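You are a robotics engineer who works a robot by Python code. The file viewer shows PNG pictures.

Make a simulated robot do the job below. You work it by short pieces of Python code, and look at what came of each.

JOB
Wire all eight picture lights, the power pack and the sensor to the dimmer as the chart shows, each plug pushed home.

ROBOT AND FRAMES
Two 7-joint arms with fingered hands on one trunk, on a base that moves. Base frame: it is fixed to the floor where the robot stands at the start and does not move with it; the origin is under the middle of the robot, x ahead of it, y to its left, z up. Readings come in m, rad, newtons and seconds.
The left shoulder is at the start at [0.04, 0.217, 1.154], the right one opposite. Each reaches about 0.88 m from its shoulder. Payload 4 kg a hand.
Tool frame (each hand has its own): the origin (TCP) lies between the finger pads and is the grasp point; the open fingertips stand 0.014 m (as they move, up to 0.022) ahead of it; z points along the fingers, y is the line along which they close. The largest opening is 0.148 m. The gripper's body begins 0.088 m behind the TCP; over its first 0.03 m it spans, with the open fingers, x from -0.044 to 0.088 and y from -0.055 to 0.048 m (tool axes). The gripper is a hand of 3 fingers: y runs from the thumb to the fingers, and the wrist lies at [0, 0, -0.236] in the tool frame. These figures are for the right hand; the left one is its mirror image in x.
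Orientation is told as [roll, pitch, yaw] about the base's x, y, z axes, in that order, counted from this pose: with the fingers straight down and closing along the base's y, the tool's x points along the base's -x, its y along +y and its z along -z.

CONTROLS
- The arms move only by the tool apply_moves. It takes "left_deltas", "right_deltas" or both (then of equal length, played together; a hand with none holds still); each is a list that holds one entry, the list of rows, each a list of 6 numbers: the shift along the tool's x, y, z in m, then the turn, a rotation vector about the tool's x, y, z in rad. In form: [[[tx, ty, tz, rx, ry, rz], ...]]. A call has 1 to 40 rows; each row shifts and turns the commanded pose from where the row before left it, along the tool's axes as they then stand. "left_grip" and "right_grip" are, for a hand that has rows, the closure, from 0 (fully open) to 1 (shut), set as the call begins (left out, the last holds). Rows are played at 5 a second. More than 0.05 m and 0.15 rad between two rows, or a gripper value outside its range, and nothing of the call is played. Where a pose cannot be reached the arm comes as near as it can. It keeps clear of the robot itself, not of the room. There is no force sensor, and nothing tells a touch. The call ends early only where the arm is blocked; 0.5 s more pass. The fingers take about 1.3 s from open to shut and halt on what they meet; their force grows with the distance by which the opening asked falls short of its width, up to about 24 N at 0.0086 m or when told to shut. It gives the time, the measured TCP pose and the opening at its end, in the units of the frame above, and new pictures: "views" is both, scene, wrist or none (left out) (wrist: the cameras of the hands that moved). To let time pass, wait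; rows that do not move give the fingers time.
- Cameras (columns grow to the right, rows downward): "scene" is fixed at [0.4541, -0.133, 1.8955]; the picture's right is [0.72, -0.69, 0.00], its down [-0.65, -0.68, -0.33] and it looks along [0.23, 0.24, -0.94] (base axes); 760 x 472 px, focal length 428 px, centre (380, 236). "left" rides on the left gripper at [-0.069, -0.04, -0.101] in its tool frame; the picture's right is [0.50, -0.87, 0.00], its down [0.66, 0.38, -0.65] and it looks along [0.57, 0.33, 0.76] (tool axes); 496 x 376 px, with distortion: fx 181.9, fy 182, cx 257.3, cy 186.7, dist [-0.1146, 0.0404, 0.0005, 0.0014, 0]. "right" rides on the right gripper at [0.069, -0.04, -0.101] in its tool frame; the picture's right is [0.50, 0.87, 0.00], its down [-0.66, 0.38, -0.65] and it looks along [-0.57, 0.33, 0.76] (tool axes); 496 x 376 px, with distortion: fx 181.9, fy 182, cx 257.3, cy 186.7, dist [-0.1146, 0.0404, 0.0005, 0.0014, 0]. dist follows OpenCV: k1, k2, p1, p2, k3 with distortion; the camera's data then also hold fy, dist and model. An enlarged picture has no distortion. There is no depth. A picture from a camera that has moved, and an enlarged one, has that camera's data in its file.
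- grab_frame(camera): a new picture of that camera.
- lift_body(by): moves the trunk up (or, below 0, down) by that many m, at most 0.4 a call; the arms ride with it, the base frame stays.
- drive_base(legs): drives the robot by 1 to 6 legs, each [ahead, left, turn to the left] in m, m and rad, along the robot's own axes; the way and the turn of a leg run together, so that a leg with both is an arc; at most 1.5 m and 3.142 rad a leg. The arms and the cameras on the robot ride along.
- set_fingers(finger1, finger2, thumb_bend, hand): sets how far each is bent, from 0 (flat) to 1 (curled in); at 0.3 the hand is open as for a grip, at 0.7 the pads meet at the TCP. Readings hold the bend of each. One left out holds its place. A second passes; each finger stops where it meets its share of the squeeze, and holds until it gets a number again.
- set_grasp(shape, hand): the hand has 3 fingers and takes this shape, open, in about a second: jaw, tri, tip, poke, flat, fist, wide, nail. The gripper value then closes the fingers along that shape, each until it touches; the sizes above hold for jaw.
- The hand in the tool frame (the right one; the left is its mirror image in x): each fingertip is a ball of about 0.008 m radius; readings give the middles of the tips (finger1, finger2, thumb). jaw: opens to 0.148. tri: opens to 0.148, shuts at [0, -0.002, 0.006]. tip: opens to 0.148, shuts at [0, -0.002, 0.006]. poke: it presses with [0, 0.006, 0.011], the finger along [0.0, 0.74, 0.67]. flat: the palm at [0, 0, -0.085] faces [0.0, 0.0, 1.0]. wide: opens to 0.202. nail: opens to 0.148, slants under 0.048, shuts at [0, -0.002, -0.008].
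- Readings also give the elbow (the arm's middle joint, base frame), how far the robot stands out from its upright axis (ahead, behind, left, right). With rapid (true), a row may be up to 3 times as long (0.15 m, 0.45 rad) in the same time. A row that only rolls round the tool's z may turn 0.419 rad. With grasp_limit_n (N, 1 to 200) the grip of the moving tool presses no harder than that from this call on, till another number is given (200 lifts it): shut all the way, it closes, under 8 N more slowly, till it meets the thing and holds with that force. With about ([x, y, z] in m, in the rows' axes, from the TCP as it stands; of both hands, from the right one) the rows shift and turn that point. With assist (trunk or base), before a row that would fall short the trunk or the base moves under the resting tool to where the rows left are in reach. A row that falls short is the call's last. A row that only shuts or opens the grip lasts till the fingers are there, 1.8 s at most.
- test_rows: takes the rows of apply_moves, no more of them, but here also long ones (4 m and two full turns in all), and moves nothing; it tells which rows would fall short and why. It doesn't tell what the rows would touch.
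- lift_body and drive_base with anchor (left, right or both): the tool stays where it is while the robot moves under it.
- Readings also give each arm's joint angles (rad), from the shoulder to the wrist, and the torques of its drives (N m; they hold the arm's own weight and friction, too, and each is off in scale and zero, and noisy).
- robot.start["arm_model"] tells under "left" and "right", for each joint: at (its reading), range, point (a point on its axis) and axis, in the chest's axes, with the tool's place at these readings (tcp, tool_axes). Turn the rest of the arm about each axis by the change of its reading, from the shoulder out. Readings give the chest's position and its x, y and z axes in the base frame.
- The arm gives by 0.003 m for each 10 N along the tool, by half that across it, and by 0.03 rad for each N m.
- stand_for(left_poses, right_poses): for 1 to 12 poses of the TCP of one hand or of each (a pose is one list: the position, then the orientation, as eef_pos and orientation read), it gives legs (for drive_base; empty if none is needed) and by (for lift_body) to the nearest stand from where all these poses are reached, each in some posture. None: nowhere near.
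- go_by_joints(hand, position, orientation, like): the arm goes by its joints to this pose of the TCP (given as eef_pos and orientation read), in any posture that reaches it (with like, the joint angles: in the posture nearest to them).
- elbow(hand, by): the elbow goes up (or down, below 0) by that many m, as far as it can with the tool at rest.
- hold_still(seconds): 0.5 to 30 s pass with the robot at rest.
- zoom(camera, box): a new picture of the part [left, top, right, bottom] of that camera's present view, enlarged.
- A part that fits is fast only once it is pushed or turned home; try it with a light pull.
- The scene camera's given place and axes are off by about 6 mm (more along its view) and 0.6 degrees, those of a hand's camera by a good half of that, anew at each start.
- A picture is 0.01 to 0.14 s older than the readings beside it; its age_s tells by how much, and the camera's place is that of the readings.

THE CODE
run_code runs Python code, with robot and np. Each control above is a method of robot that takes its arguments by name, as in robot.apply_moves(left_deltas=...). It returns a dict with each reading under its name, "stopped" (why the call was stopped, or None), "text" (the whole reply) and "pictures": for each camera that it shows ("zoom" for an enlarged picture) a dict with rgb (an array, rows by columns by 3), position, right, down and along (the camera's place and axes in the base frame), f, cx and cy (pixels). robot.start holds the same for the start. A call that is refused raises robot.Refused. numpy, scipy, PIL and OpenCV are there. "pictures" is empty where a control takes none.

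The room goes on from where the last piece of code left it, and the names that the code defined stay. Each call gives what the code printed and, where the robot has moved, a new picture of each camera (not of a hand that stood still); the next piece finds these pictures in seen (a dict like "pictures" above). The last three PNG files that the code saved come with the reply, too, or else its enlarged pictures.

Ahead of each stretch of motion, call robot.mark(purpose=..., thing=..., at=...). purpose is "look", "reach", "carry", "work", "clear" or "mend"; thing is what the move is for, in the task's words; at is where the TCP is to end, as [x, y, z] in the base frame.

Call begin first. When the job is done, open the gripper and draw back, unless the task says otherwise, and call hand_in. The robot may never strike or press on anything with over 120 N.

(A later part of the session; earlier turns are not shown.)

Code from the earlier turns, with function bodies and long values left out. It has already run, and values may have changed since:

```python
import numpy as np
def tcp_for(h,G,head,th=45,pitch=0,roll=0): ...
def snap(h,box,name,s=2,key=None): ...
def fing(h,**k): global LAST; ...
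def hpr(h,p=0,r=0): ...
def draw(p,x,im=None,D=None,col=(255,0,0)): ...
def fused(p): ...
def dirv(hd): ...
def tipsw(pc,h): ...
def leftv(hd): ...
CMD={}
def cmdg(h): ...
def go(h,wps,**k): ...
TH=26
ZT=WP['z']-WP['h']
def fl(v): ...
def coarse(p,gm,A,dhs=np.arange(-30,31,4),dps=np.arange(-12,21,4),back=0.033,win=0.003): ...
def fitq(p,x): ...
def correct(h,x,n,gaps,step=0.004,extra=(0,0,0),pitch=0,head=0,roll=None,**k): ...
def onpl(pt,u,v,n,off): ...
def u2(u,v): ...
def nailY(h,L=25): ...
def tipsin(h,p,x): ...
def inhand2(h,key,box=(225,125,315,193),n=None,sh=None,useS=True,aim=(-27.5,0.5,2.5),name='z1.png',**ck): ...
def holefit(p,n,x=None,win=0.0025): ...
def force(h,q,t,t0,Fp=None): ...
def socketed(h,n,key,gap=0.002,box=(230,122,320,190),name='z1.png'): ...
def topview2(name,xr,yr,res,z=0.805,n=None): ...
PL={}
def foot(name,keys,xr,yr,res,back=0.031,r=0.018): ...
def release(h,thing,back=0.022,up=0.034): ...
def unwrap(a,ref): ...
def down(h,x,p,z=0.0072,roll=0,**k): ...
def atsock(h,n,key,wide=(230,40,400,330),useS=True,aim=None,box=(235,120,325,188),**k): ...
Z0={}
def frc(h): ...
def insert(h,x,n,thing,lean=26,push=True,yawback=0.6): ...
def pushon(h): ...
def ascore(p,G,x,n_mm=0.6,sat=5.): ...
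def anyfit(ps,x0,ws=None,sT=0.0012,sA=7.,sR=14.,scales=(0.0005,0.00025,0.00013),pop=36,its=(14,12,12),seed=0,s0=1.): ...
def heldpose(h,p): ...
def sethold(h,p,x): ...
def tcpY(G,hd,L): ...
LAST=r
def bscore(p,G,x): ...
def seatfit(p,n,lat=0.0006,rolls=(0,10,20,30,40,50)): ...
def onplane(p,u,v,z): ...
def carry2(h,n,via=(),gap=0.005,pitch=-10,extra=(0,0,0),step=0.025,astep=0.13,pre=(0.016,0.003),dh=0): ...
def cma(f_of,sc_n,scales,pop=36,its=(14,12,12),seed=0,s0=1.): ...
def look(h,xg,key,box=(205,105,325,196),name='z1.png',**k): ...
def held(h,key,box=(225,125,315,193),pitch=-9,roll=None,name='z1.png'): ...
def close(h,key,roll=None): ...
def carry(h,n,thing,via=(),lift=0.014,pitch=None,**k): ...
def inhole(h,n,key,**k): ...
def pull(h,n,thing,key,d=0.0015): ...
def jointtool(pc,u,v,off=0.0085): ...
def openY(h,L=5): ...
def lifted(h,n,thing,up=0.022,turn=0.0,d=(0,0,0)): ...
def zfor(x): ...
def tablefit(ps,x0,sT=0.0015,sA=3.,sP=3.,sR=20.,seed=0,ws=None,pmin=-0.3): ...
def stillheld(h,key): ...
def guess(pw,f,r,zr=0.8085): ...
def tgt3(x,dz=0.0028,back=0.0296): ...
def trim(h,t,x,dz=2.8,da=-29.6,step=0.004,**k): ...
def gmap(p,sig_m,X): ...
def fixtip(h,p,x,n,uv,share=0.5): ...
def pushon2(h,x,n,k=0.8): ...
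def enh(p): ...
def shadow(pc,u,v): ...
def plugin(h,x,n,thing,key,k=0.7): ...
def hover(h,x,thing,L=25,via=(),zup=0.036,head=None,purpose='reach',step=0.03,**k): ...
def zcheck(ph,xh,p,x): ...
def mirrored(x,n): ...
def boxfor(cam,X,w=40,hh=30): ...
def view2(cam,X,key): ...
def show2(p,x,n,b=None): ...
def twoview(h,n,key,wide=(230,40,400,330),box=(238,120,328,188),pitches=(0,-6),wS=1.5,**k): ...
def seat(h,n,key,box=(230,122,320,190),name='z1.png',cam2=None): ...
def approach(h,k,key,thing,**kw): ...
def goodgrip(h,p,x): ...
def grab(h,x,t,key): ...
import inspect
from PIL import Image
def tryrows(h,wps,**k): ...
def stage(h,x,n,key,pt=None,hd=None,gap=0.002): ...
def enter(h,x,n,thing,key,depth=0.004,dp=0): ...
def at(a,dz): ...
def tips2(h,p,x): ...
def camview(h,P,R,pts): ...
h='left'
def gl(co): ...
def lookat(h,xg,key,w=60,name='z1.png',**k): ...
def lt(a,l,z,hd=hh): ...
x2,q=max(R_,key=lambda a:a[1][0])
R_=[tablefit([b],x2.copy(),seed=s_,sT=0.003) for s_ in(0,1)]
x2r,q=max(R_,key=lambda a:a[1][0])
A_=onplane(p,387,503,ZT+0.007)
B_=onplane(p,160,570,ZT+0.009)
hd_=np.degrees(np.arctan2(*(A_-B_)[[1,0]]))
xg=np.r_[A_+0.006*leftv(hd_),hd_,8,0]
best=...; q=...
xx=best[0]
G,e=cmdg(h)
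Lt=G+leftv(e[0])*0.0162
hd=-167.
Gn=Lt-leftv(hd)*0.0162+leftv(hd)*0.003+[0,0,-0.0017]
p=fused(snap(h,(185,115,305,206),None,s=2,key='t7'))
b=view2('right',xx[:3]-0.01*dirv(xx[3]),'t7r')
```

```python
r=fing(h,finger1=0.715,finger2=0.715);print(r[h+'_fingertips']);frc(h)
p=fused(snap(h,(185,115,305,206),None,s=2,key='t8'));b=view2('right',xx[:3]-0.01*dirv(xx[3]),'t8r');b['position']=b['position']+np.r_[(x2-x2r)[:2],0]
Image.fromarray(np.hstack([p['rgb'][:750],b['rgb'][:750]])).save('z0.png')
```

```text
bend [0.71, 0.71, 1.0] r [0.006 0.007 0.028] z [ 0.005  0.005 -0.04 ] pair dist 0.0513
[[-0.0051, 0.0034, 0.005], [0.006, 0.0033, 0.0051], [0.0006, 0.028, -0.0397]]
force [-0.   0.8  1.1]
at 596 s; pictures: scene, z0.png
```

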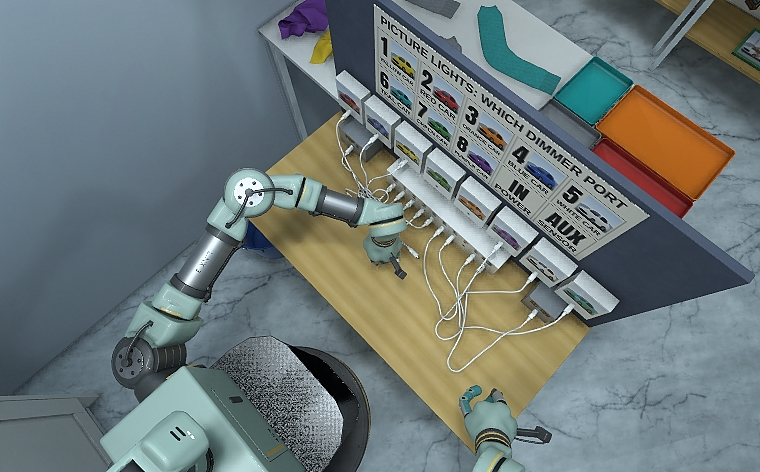

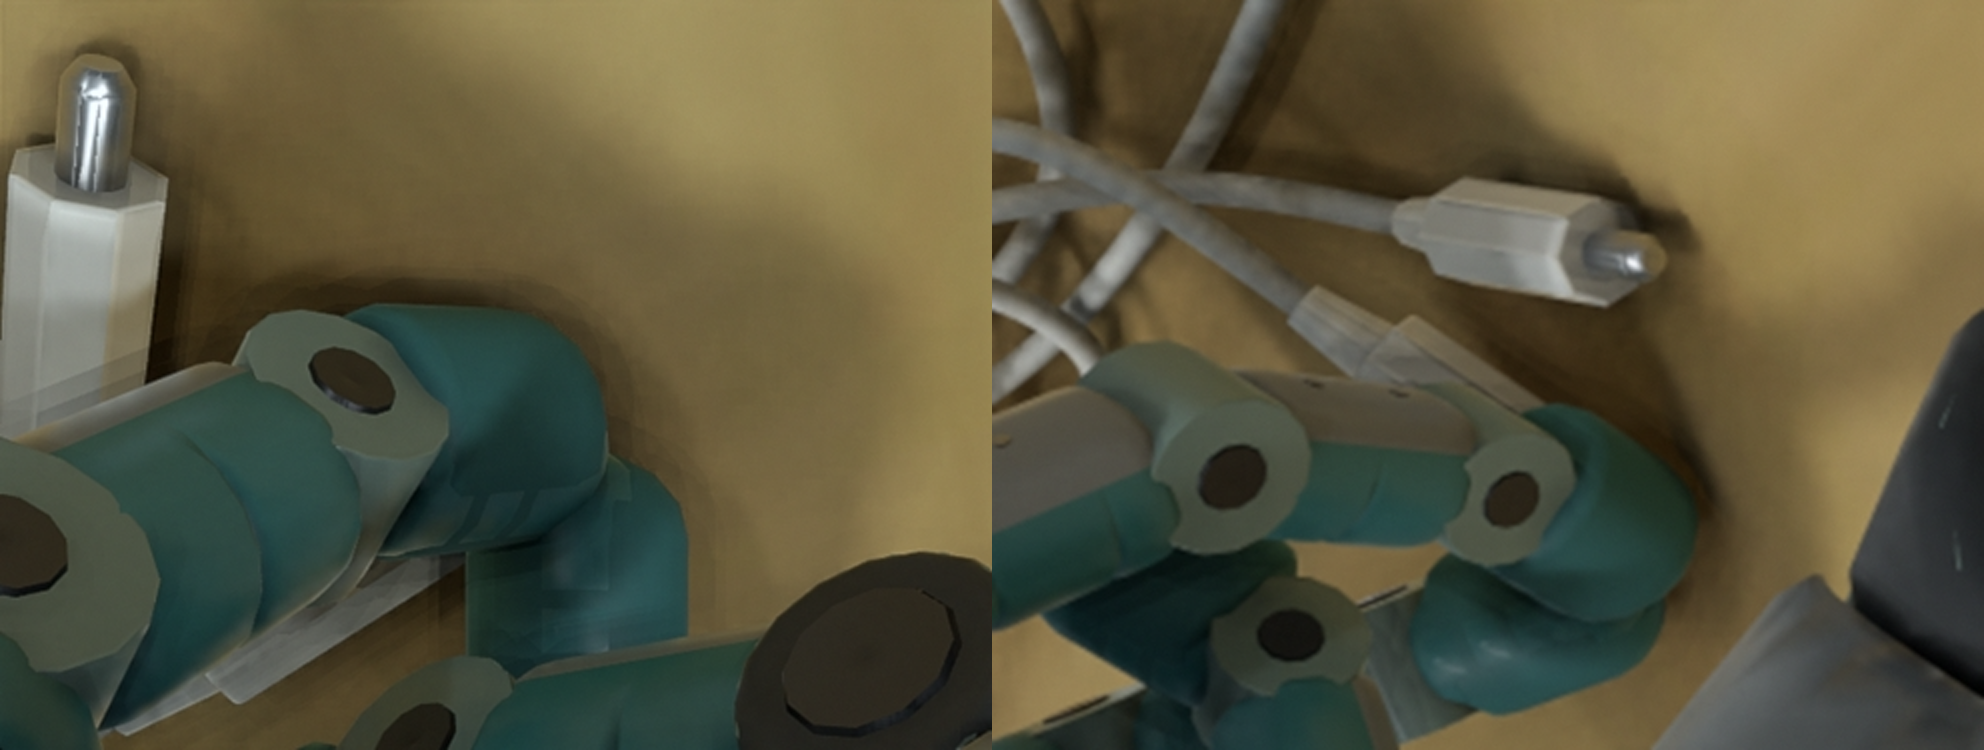

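```python
G,e=cmdg(h);Gn=np.array([0.692,0.092,ZT+0.042])
r=go(h,[(G+[-0.003,-0.003,0.016],e[0],0,0,0.008),(Gn,-146,0,0,0.012)],astep=0.12)
r=fing(h,finger1=0.64,finger2=0.64)
p=fused(snap(h,(185,100,315,198),None,s=2,key='t9'));out=[]
for xg in(PL['F1'],PL['F2']):
    R_=[tablefit([p],np.array(xg,float),seed=s_,sT=0.005) for s_ in(0,1,2)];xx,q=max(R_,key=lambda a:a[1][0]);out.append(xx);print(xx.round(4),[a[1] for a in R_])
im=draw(p,out[0]);im=draw(dict(p,rgb=im),out[1]);Image.fromarray(im).save('z0.png')
b=view2('right',np.array([0.71,0.095,0.812]),'t9r');Image.fromarray(b['rgb']).save('z1.png')
```

```text
t 598.0 left stop None G [0.692 0.09  0.842] hpr [-145.9    0.3   -0.1] meas-cmd mm [ 0.1 -2.  -1.8] [ 0.14  0.33 -0.11] q [ 1.88  0.29 -2.05  1.34 -1.52  1.54 -2.11] tq [18.7  0.8  5.8 -2.9  0.1 -0.1  0.2]
bend [0.64, 0.64, 1.0] r [0.019 0.019 0.028] z [ 0.006  0.007 -0.04 ] pair dist 0.0522
[   0.686    0.083    0.807 -148.99     5.444   20.737] [[142], [69], [91]]
[   0.697    0.063    0.807 -123.338    1.502   -2.137] [[178], [176], [172]]
at 599 s; pictures: scene, left, z0.png, z1.png
```

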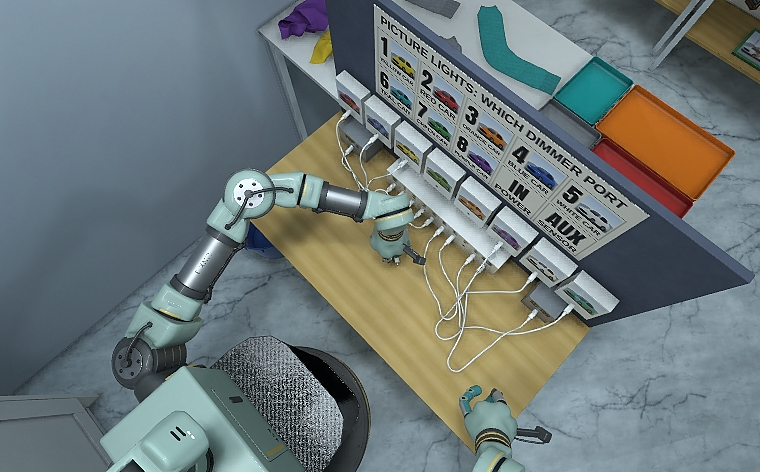

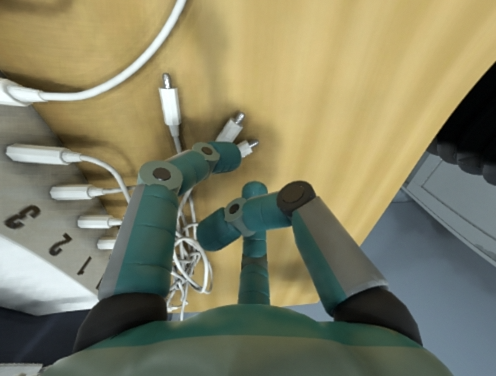

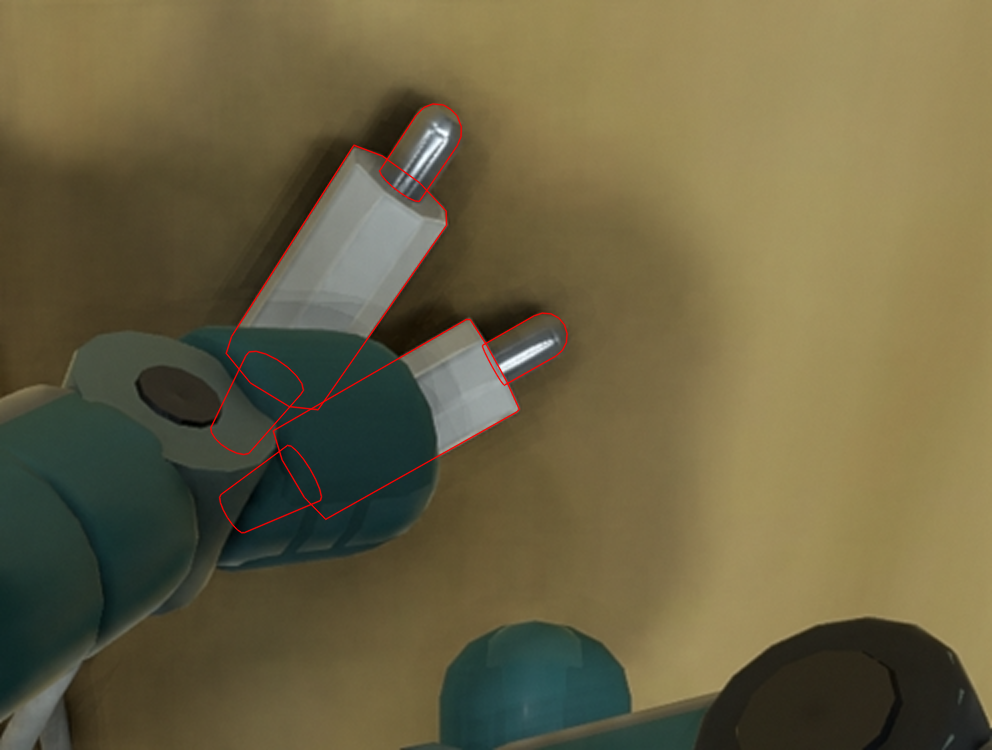

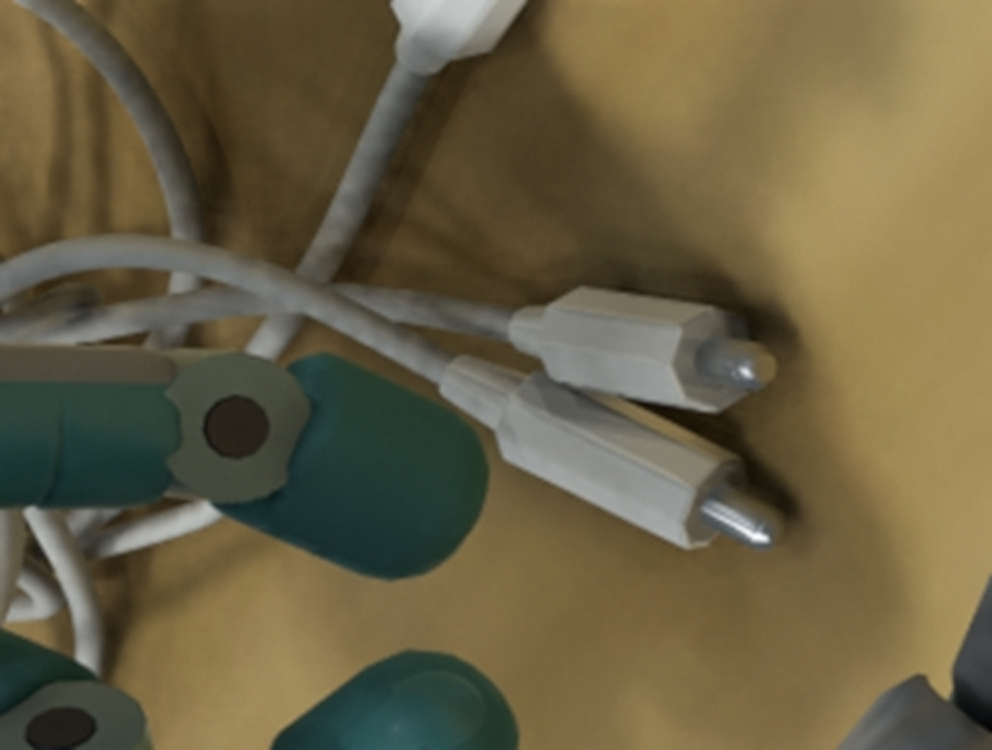

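```python
PL['F1'],PL['F2']=out[0].copy(),out[1].copy();x=PL['F1'].copy()
def lt(a,l,z,hd):
    G=x[:3]+dirv(x[3])*a*1e-3+leftv(x[3])*l*1e-3-leftv(hd)*0.0162+[0,0.0015,0];G[2]=ZT+z*1e-3+0.002;return G
Z0[h]=np.array(LAST[h+'_joint torques'])
r=go(h,[(lt(-9.5,9.8,24,-150),-150,0,0,0.008),(lt(-9.5,9.8,15.5,-150),-150,0,0,0.004)]);frc(h);print(r[h+'_fingertips'])
p=fused(snap(h,(185,115,305,206),None,s=2,key='u1'));tipsin(h,p,x);print(tipsw(p,h)[:2,2]-ZT)
b=view2('right',np.array([0.70,0.09,0.812]),'u1r')
Image.fromarray(np.hstack([draw(p,x)[:750],b['rgb'][:750]])).save('z0.png')
```

```text
t 600.5 left stop None G [0.691 0.094 0.815] hpr [-149.7    0.4   -0.3] meas-cmd mm [-0.1 -1.  -3.6] [ 0.3   0.44 -0.34] q [ 1.84  0.3  -2.06  1.35 -1.54  1.5  -2.15] tq [18.5  1.6  5.2 -2.4 -0.1 -0.2  0.2]
force [ 0.8  0.1 -2.4]
[[-0.0148, 0.0089, 0.0049], [0.0169, 0.0091, 0.0067], [0.0002, 0.0283, -0.039]]
tips in plug frame [[-10.3, 8.0, 8.1], [-10.5, -23.7, 6.4]]
[0.015 0.013]
at 601 s; pictures: scene, left, z0.png
```

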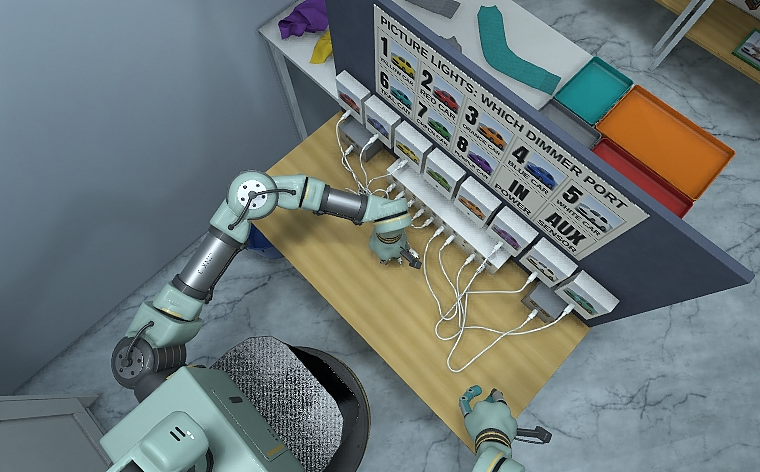

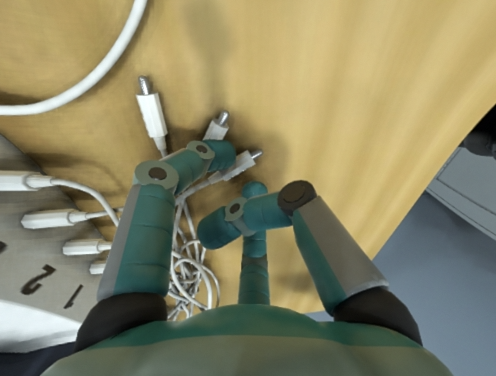

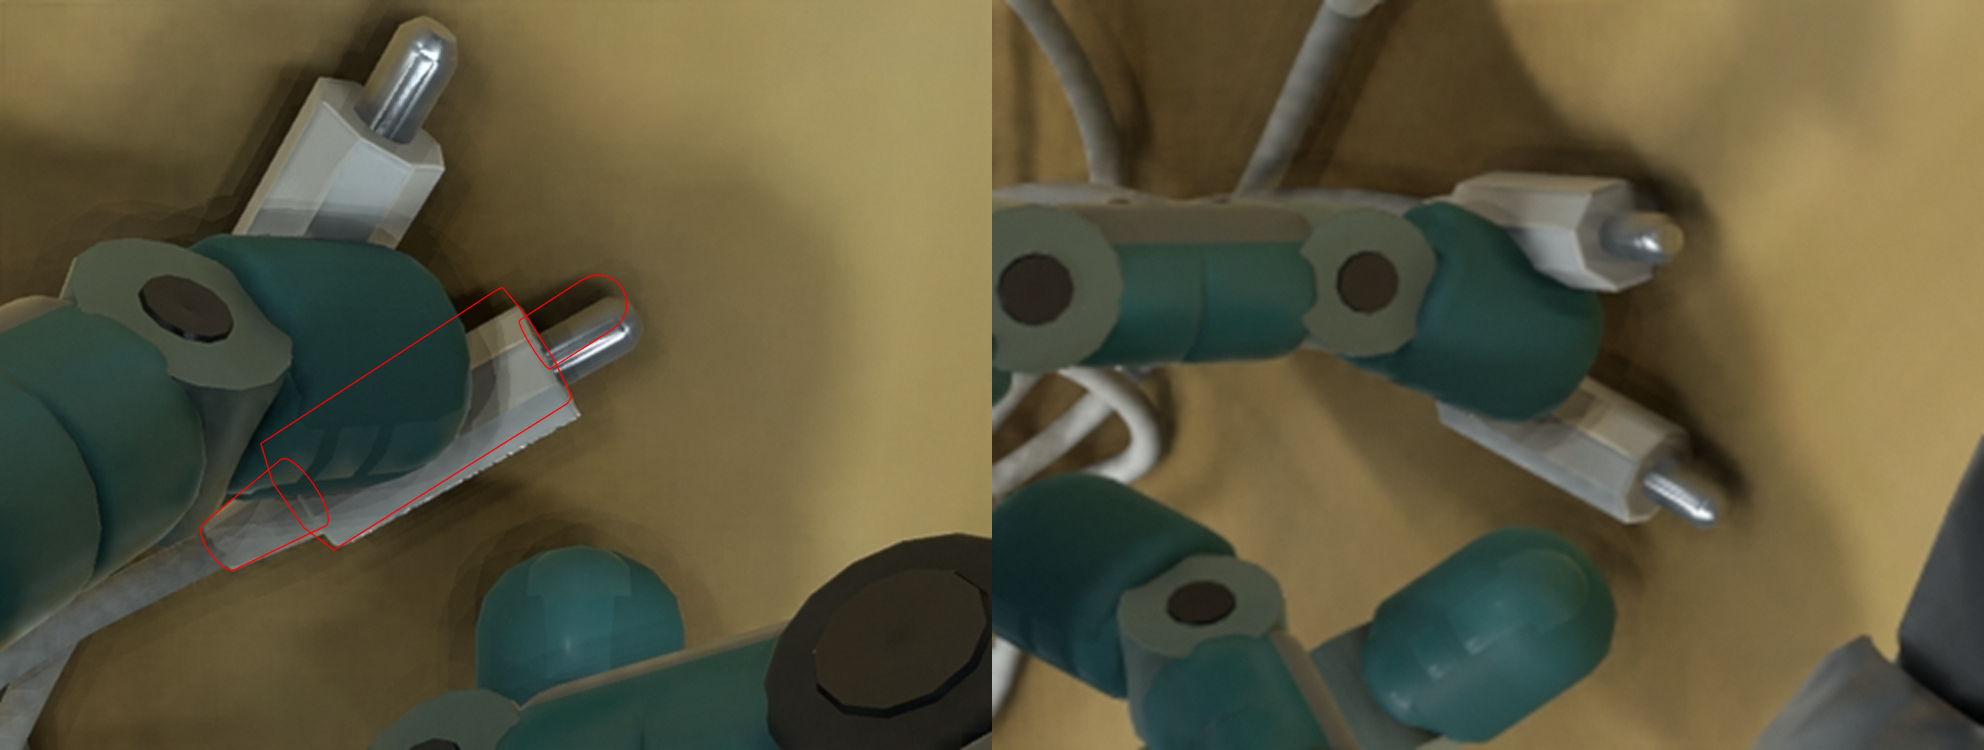

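```python
r=go(h,[(lt(-9.5,3,14,-152),-152,0,0,0.004),(lt(-9.5,-3,11.5,-155),-155,0,0,0.004),(lt(-9.5,-9,10.8,-158),-158,0,0,0.004)]);frc(h);print(r[h+'_fingertips'])
p=fused(snap(h,(185,115,305,206),None,s=2,key='u2'));print(tipsw(p,h)[:2,2]-ZT)
xg=x.copy();xg[:3]+=-0.022*leftv(x[3]);xg[3]=-163
R_=[tablefit([p],xg,seed=s_,sT=0.004) for s_ in(0,1,2)];xx,q=max(R_,key=lambda a:a[1][0]);print(xx.round(4),[a[1] for a in R_]);tipsin(h,p,xx)
b=view2('right',np.array([0.69,0.10,0.812]),'u2r')
Image.fromarray(np.hstack([draw(p,xx)[:750],b['rgb'][:750]])).save('z0.png')
```

```text
t 602.5 left stop None G [0.684 0.112 0.811] hpr [-158.     0.5   -0.2] meas-cmd mm [-0.1 -0.7 -3.5] [-0.01  0.5  -0.17] q [ 1.85  0.34 -2.07  1.4  -1.56  1.5  -2.29] tq [19.1  1.1  5.6 -2.4  0.1  0.   0.2]
force [-0.2 -0.  -0.7]
[[-0.0172, 0.0094, 0.0061], [0.0169, 0.0091, 0.0067], [0.0002, 0.0283, -0.039]]
[0.009 0.009]
[   0.673    0.106    0.807 -167.45     3.76   -29.459] [[165], [165], [165]]
tips in plug frame [[-14.8, 13.9, 2.1], [-8.8, -19.6, 2.0]]
at 603 s; pictures: scene, left, z0.png
```

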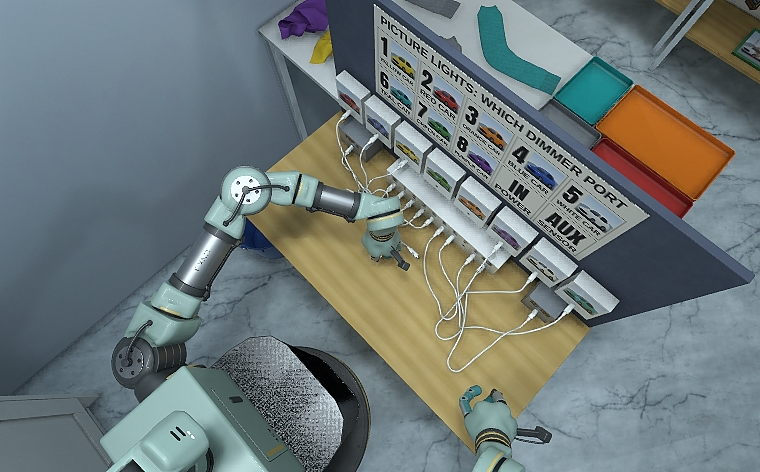

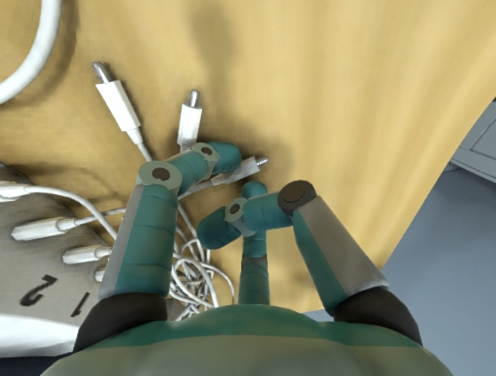

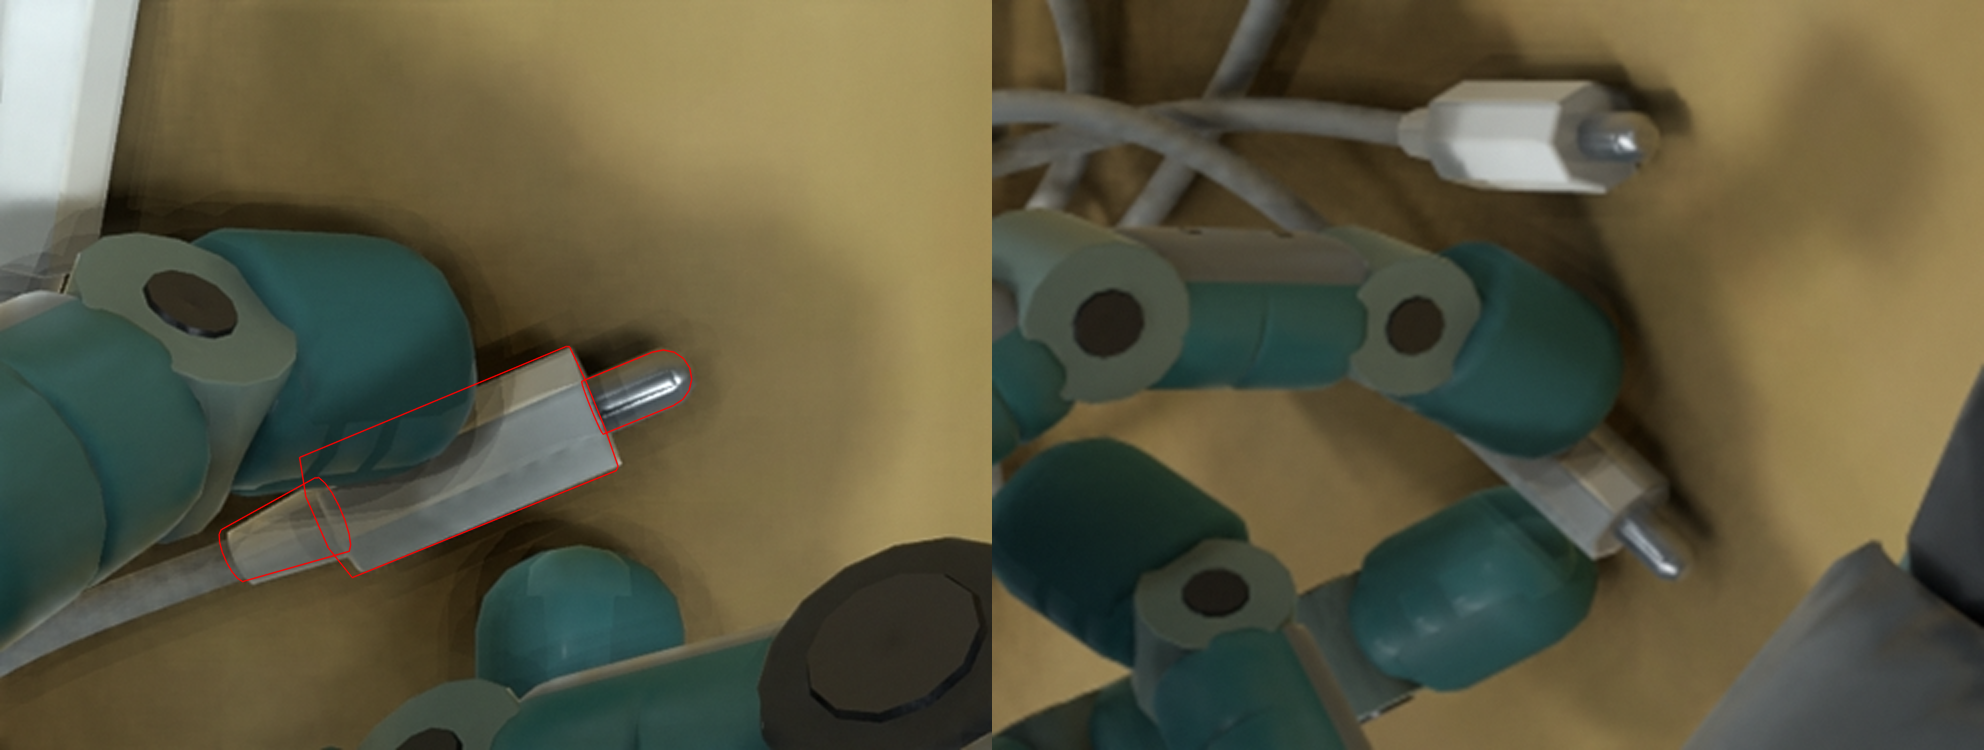

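```python
r=fing(h,finger1=0.70,finger2=0.70);print(r[h+'_fingertips']);frc(h)
p=fused(snap(h,(185,115,305,206),None,s=2,key='u3'))
R_=[tablefit([p],xx,seed=s_,sT=0.003) for s_ in(0,1,2)];xx,q=max(R_,key=lambda a:a[1][0]);print(xx.round(4),[a[1] for a in R_]);tipsin(h,p,xx)
Image.fromarray(draw(p,xx)).save('z0.png')
```

```text
bend [0.68, 0.67, 1.0] r [0.011 0.012 0.028] z [ 0.008  0.008 -0.039] pair dist 0.0542
[[-0.0105, 0.004, 0.0082], [0.0113, 0.0033, 0.0079], [0.0002, 0.0283, -0.039]]
force [-0.2 -0.9 -2.3]
[   0.668    0.106    0.807 -168.75     4.321  -28.725] [[120], [120], [120]]
tips in plug frame [[-13.5, 9.4, 0.9], [-8.8, -11.9, 1.7]]
at 604 s; pictures: scene, left, z0.png
```

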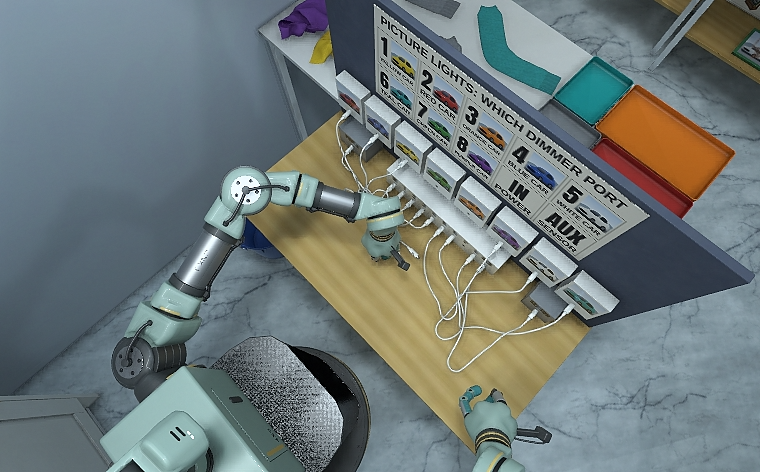

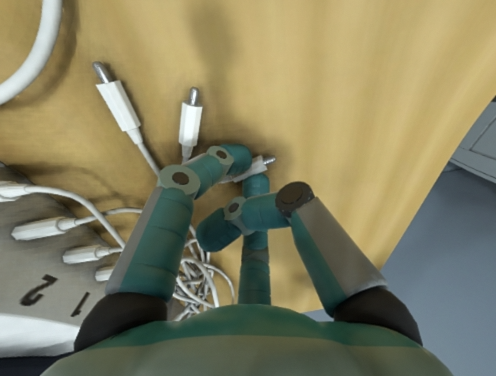

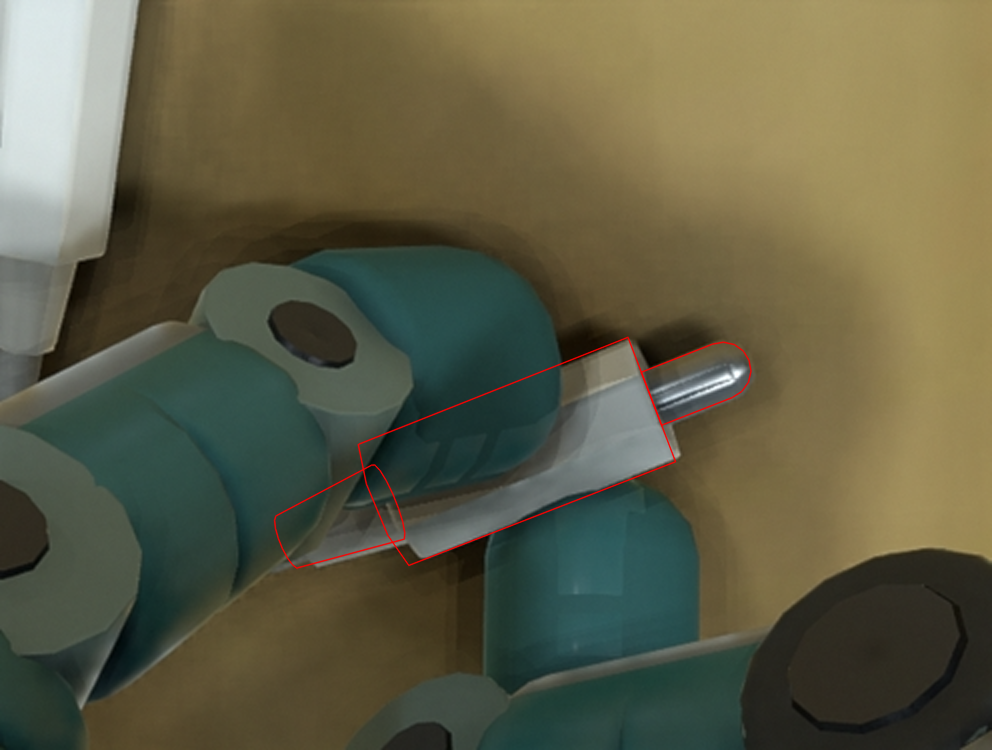

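```python
thing='plug of the green-light cable (to dimmer port 7)'
G,e=cmdg(h);Ge=np.array([0.622,0.05,G[2]+0.002])
robot.mark(purpose='work',thing='draw the '+thing+' out of the bundle',at=fl(tcp_for(h,Ge,-128,TH)[0]))
r=go(h,[(G+[-0.004,0,0.003],e[0],0,0,0.004),(np.array([0.652,0.094,G[2]+0.004]),-146,0,0,0.01),(Ge,-128,0,0,0.01)]);frc(h);print(r[h+'_fingertips'])
p=fused(snap(h,(185,115,305,206),None,s=2,key='u4'))
xg=xx.copy();xg[3]=-139;xg[:2]=Ge[:2]+0.016*dirv(-139)[:2]
R_=[tablefit([p],xg,seed=s_,sT=0.003) for s_ in(0,1,2)];xx,q=max(R_,key=lambda a:a[1][0]);print(xx.round(4),[a[1] for a in R_]);tipsin(h,p,xx)
Image.fromarray(draw(p,xx)).save('z0.png')
topview2('top.png',(0.58,0.88),(-0.04,0.36),0.00035)
```

```text
t 607.7 left stop None G [0.622 0.05  0.814] hpr [-128.     0.3   -0.1] meas-cmd mm [ 0.3 -0.3 -2.4] [ 0.01  0.33 -0.11] q [ 1.87  0.3  -2.01  1.66 -1.6   1.37 -1.42] tq [18.   0.8  6.1 -1.7  0.2 -0.1  0.2]
force [-0.5 -1.7 -2.3]
[[-0.0107, 0.0058, 0.0081], [0.0101, 0.0051, 0.0086], [0.0001, 0.0279, -0.0412]]
[   0.613    0.038    0.807 -142.441    2.432  -11.236] [[90], [88], [87]]
tips in plug frame [[-14.4, 8.3, 3.9], [-8.5, -11.7, 3.7]]
at 608 s; pictures: scene, left, z0.png, top.png
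```

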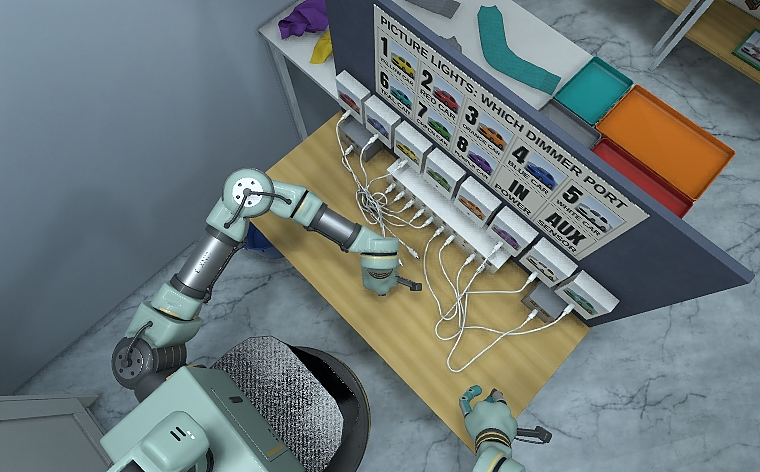

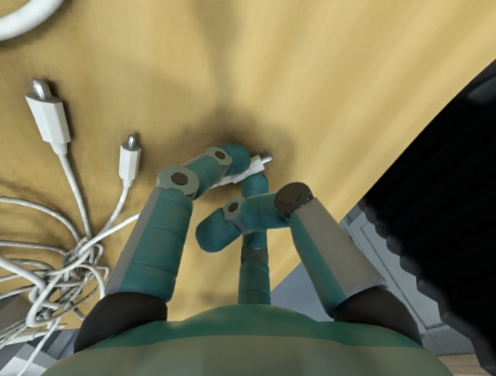

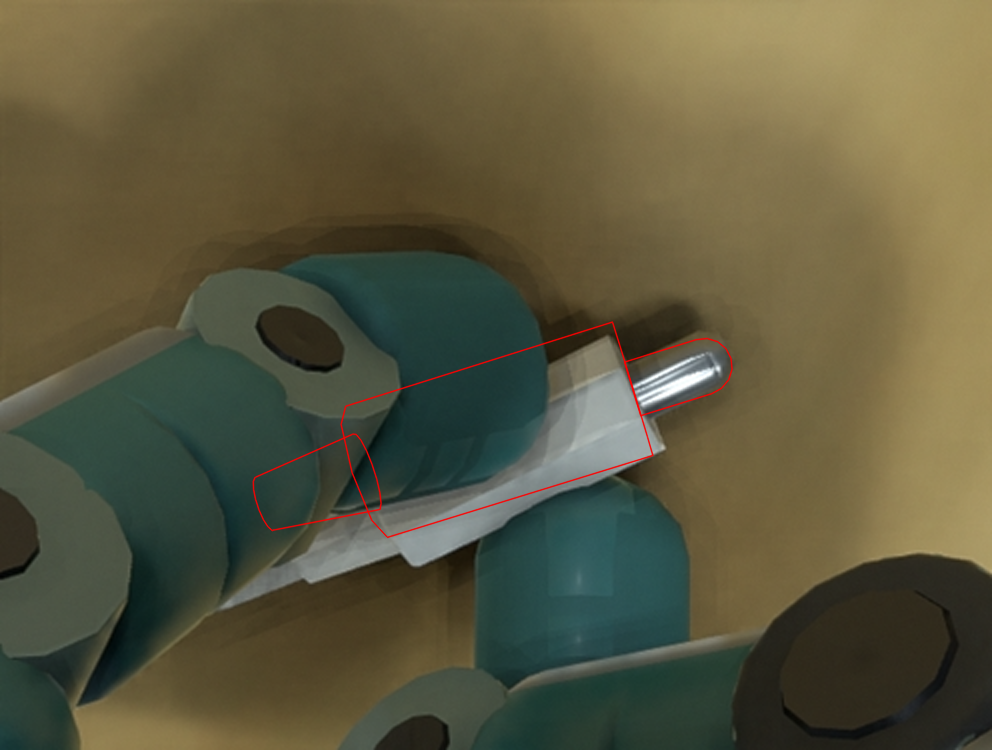

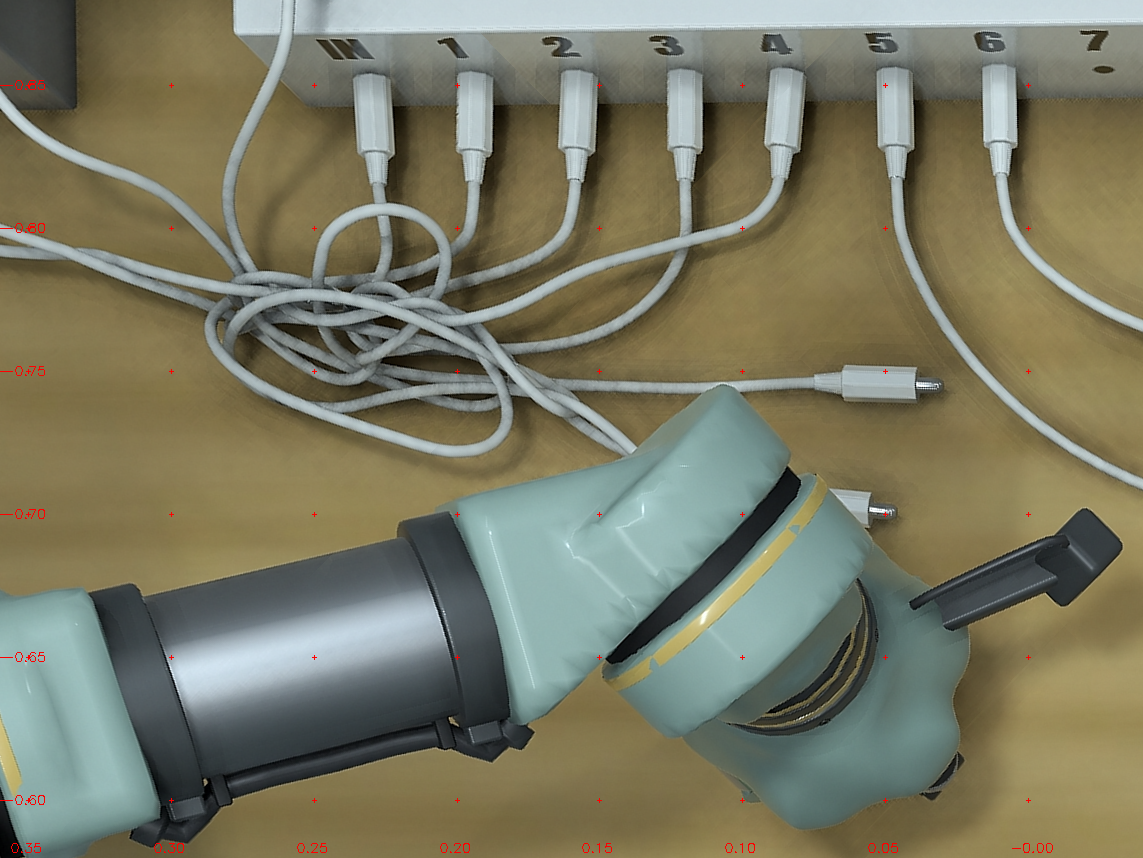

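```python
robot.mark(purpose='clear',thing=thing,at=fl(CMD[h][0]+[0,0,0.03]))
r=fing(h,finger1=0.64,finger2=0.64)
G,e=cmdg(h);r=go(h,[(G+[0.002,0.002,0.022],e[0],0,0,0.011)])
xg=xx.copy();xg[3]=-138
p=fused(snap(h,(185,100,315,198),None,s=2,key='u5'))
R_=[tablefit([p],xg,seed=s_,sT=0.005) for s_ in(0,1,2)];xx,q=max(R_,key=lambda a:a[1][0]);print(xx.round(4),[a[1] for a in R_]);Image.fromarray(draw(p,xx)).save('z0.png')
```

```text
bend [0.64, 0.64, 1.0] r [0.018 0.02  0.029] z [ 0.006  0.006 -0.039] pair dist 0.0517
t 609.6 left stop None G [0.624 0.052 0.835] hpr [-128.     0.3    0. ] meas-cmd mm [ 0.4 -0.3 -2.9] [0.01 0.33 0.  ] q [ 1.91  0.31 -2.    1.65 -1.58  1.41 -1.45] tq [18.1  1.7  6.4 -2.5  0.1  0.   0.1]
[   0.621    0.056    0.807 -136.626    3.161  -17.453] [[18], [18], [18]]
at 610 s; pictures: scene, left, z0.png
```

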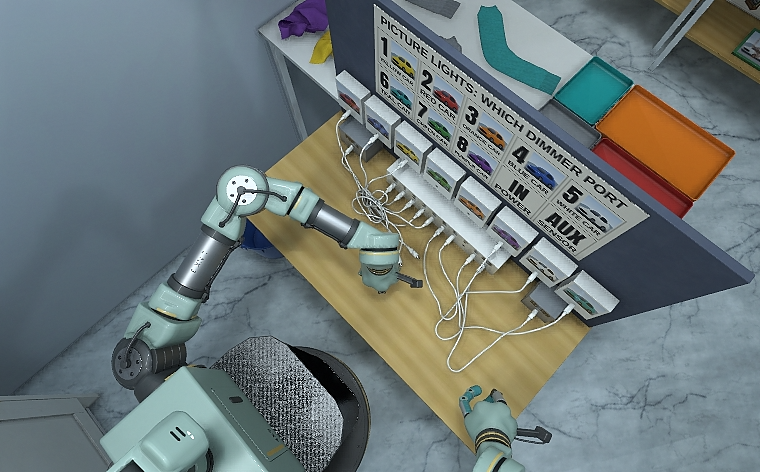

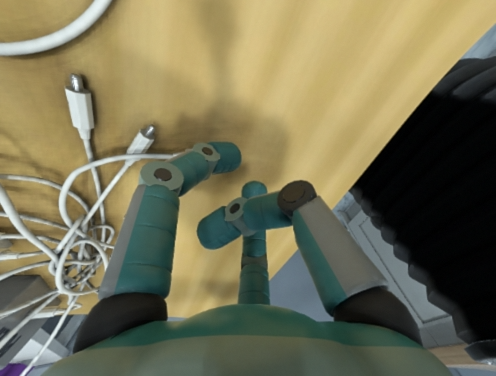

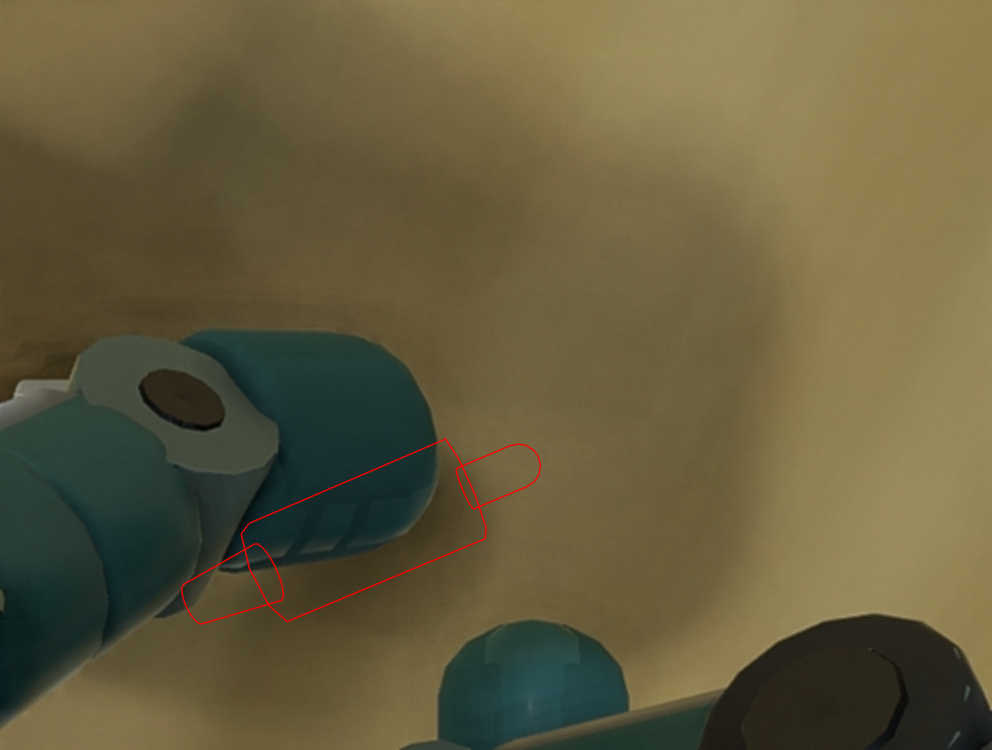

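```python
b=fused(snap('right',boxfor('right',np.array([0.68,0.07,0.812]),w=48),None,s=2,key='u6r'));Image.fromarray(b['rgb']).save('z1.png')
p=fused(snap(h,(50,110,210,231),None,s=2,key='u6'));Image.fromarray(p['rgb']).save('z0.png')
topview2('top.png',(0.58,0.88),(-0.04,0.36),0.00035)
```

```text
at 610 s; pictures: z1.png, z0.png, top.png
```

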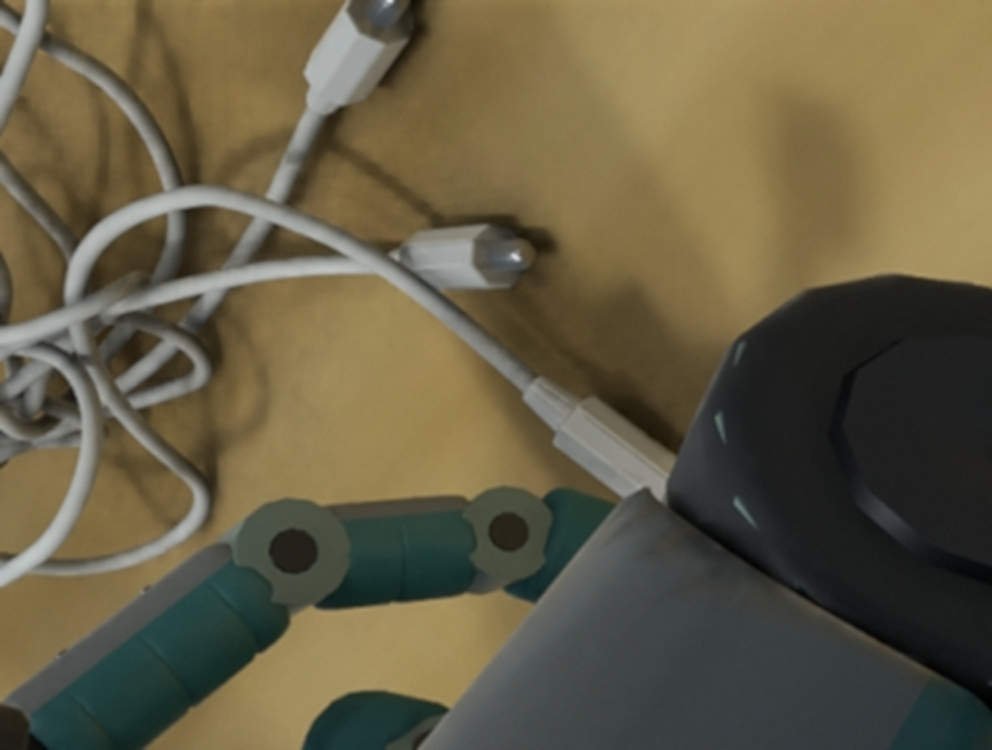

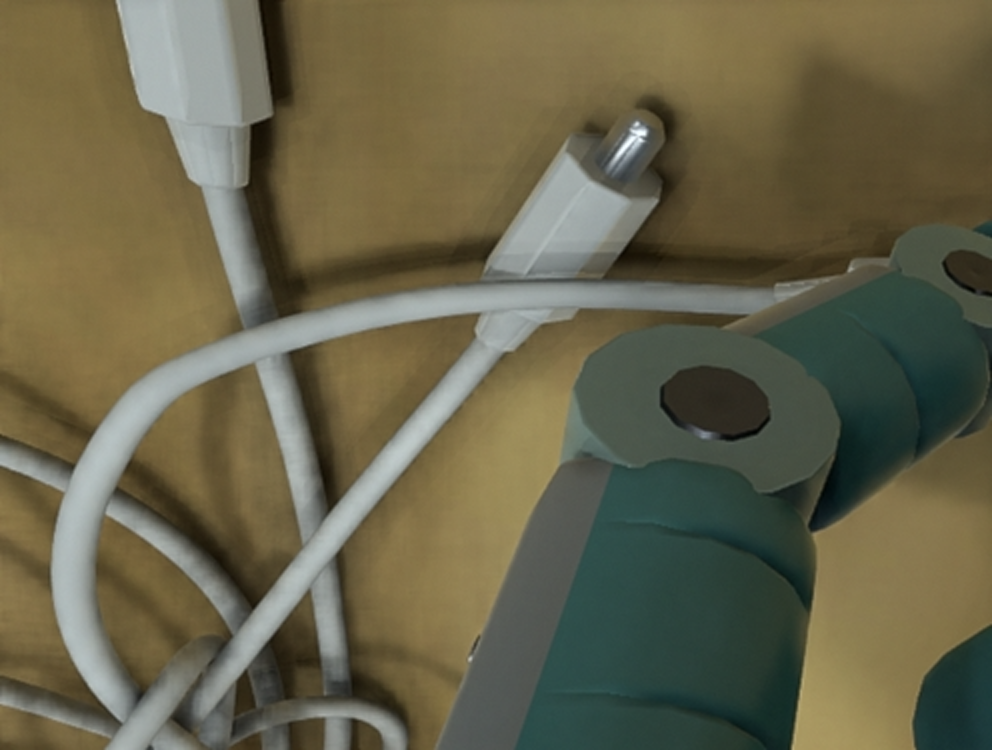

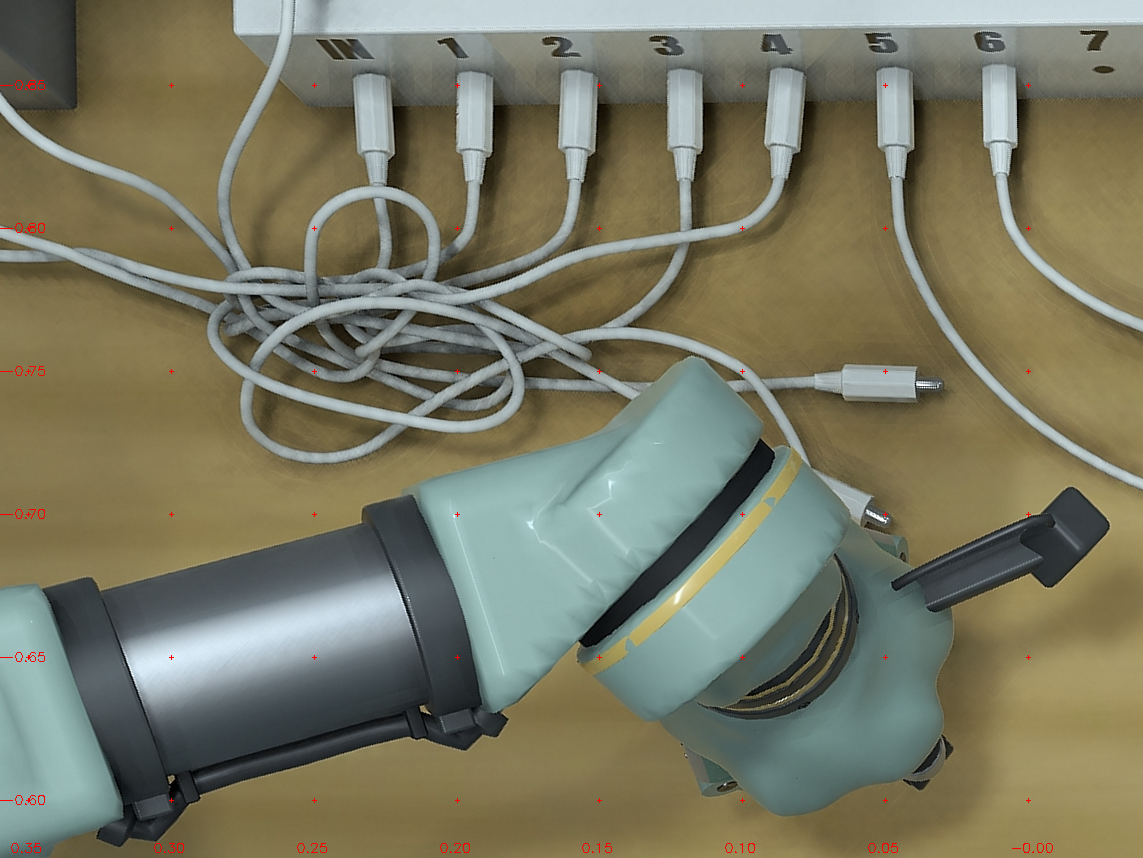

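```python
R_=[tablefit([p],np.array([0.701,0.058,0.8074,-115,0,0]),seed=s_,sT=0.003) for s_ in(0,1)];x2,q=max(R_,key=lambda a:a[1][0]);print('F2',x2.round(4),q)
R_=[tablefit([b],x2.copy(),seed=s_,sT=0.004) for s_ in(0,1,2)];x2r,q=max(R_,key=lambda a:a[1][0]);print('F2 right cam',x2r.round(4),q)
b['position']=b['position']+np.r_[(x2-x2r)[:2],0]
def ray(p,u,v):
    d=np.array(p['along'])+np.array(p['right'])*(u-p['cx'])/p['f']+np.array(p['down'])*(v-p['cy'])/p['f'];return np.array(p['position']),d/np.linalg.norm(d)
def tri(a,b_):
    A_=sum(np.eye(3)-np.outer(d,d) for o,d in(a,b_));B_=sum((np.eye(3)-np.outer(d,d))@o for o,d in(a,b_));X=np.linalg.solve(A_,B_);return X.round(4),round(np.linalg.norm(np.cross(X-a[0],a[1]))*2e3,1)
print(tri(ray(p,777,298),ray(b,532,385)))
T_=tri(ray(p,777,298),ray(b,532,385))[0];S_=onplane(b,575,422,T_[2]-0.001);hd_=np.degrees(np.arctan2(*(S_-T_)[[1,0]]));print(S_,hd_)
xg=np.r_[T_+0.033*dirv(hd_),hd_,3,0];xg[2]=ZT+0.006
best=max([tablefit([b],xg,seed=s_,sT=0.002) for s_ in range(3)],key=lambda a:a[1][0]);print(best);xx=best[0]
Image.fromarray(np.hstack([draw(p,xx)[:750],draw(b,xx)[:750]])).save('z0.png')
J_=xx[:3]-0.0434*dirv(xx[3])+0.030*leftv(xx[3]);print('left joint',J_,'in F2 frame',((J_-x2[:3])@hpr(x2[3])*1e3).round(1))
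```

```text
F2 [   0.7      0.056    0.807 -114.766   -0.3      9.866] [169]
F2 right cam [   0.699    0.052    0.807 -117.766    4.322  -18.284] [111]
(array([0.678, 0.066, 0.811]), np.float64(0.3))
[0.668 0.063 0.81 ] -166.06887324624273
(array([   0.65 ,    0.058,    0.807, -165.05 ,    9.073,  -11.231]), [122])
left joint [0.699 0.041 0.807] in F2 frame [14.   5.4  0. ]
at 610 s; pictures: z0.png
```

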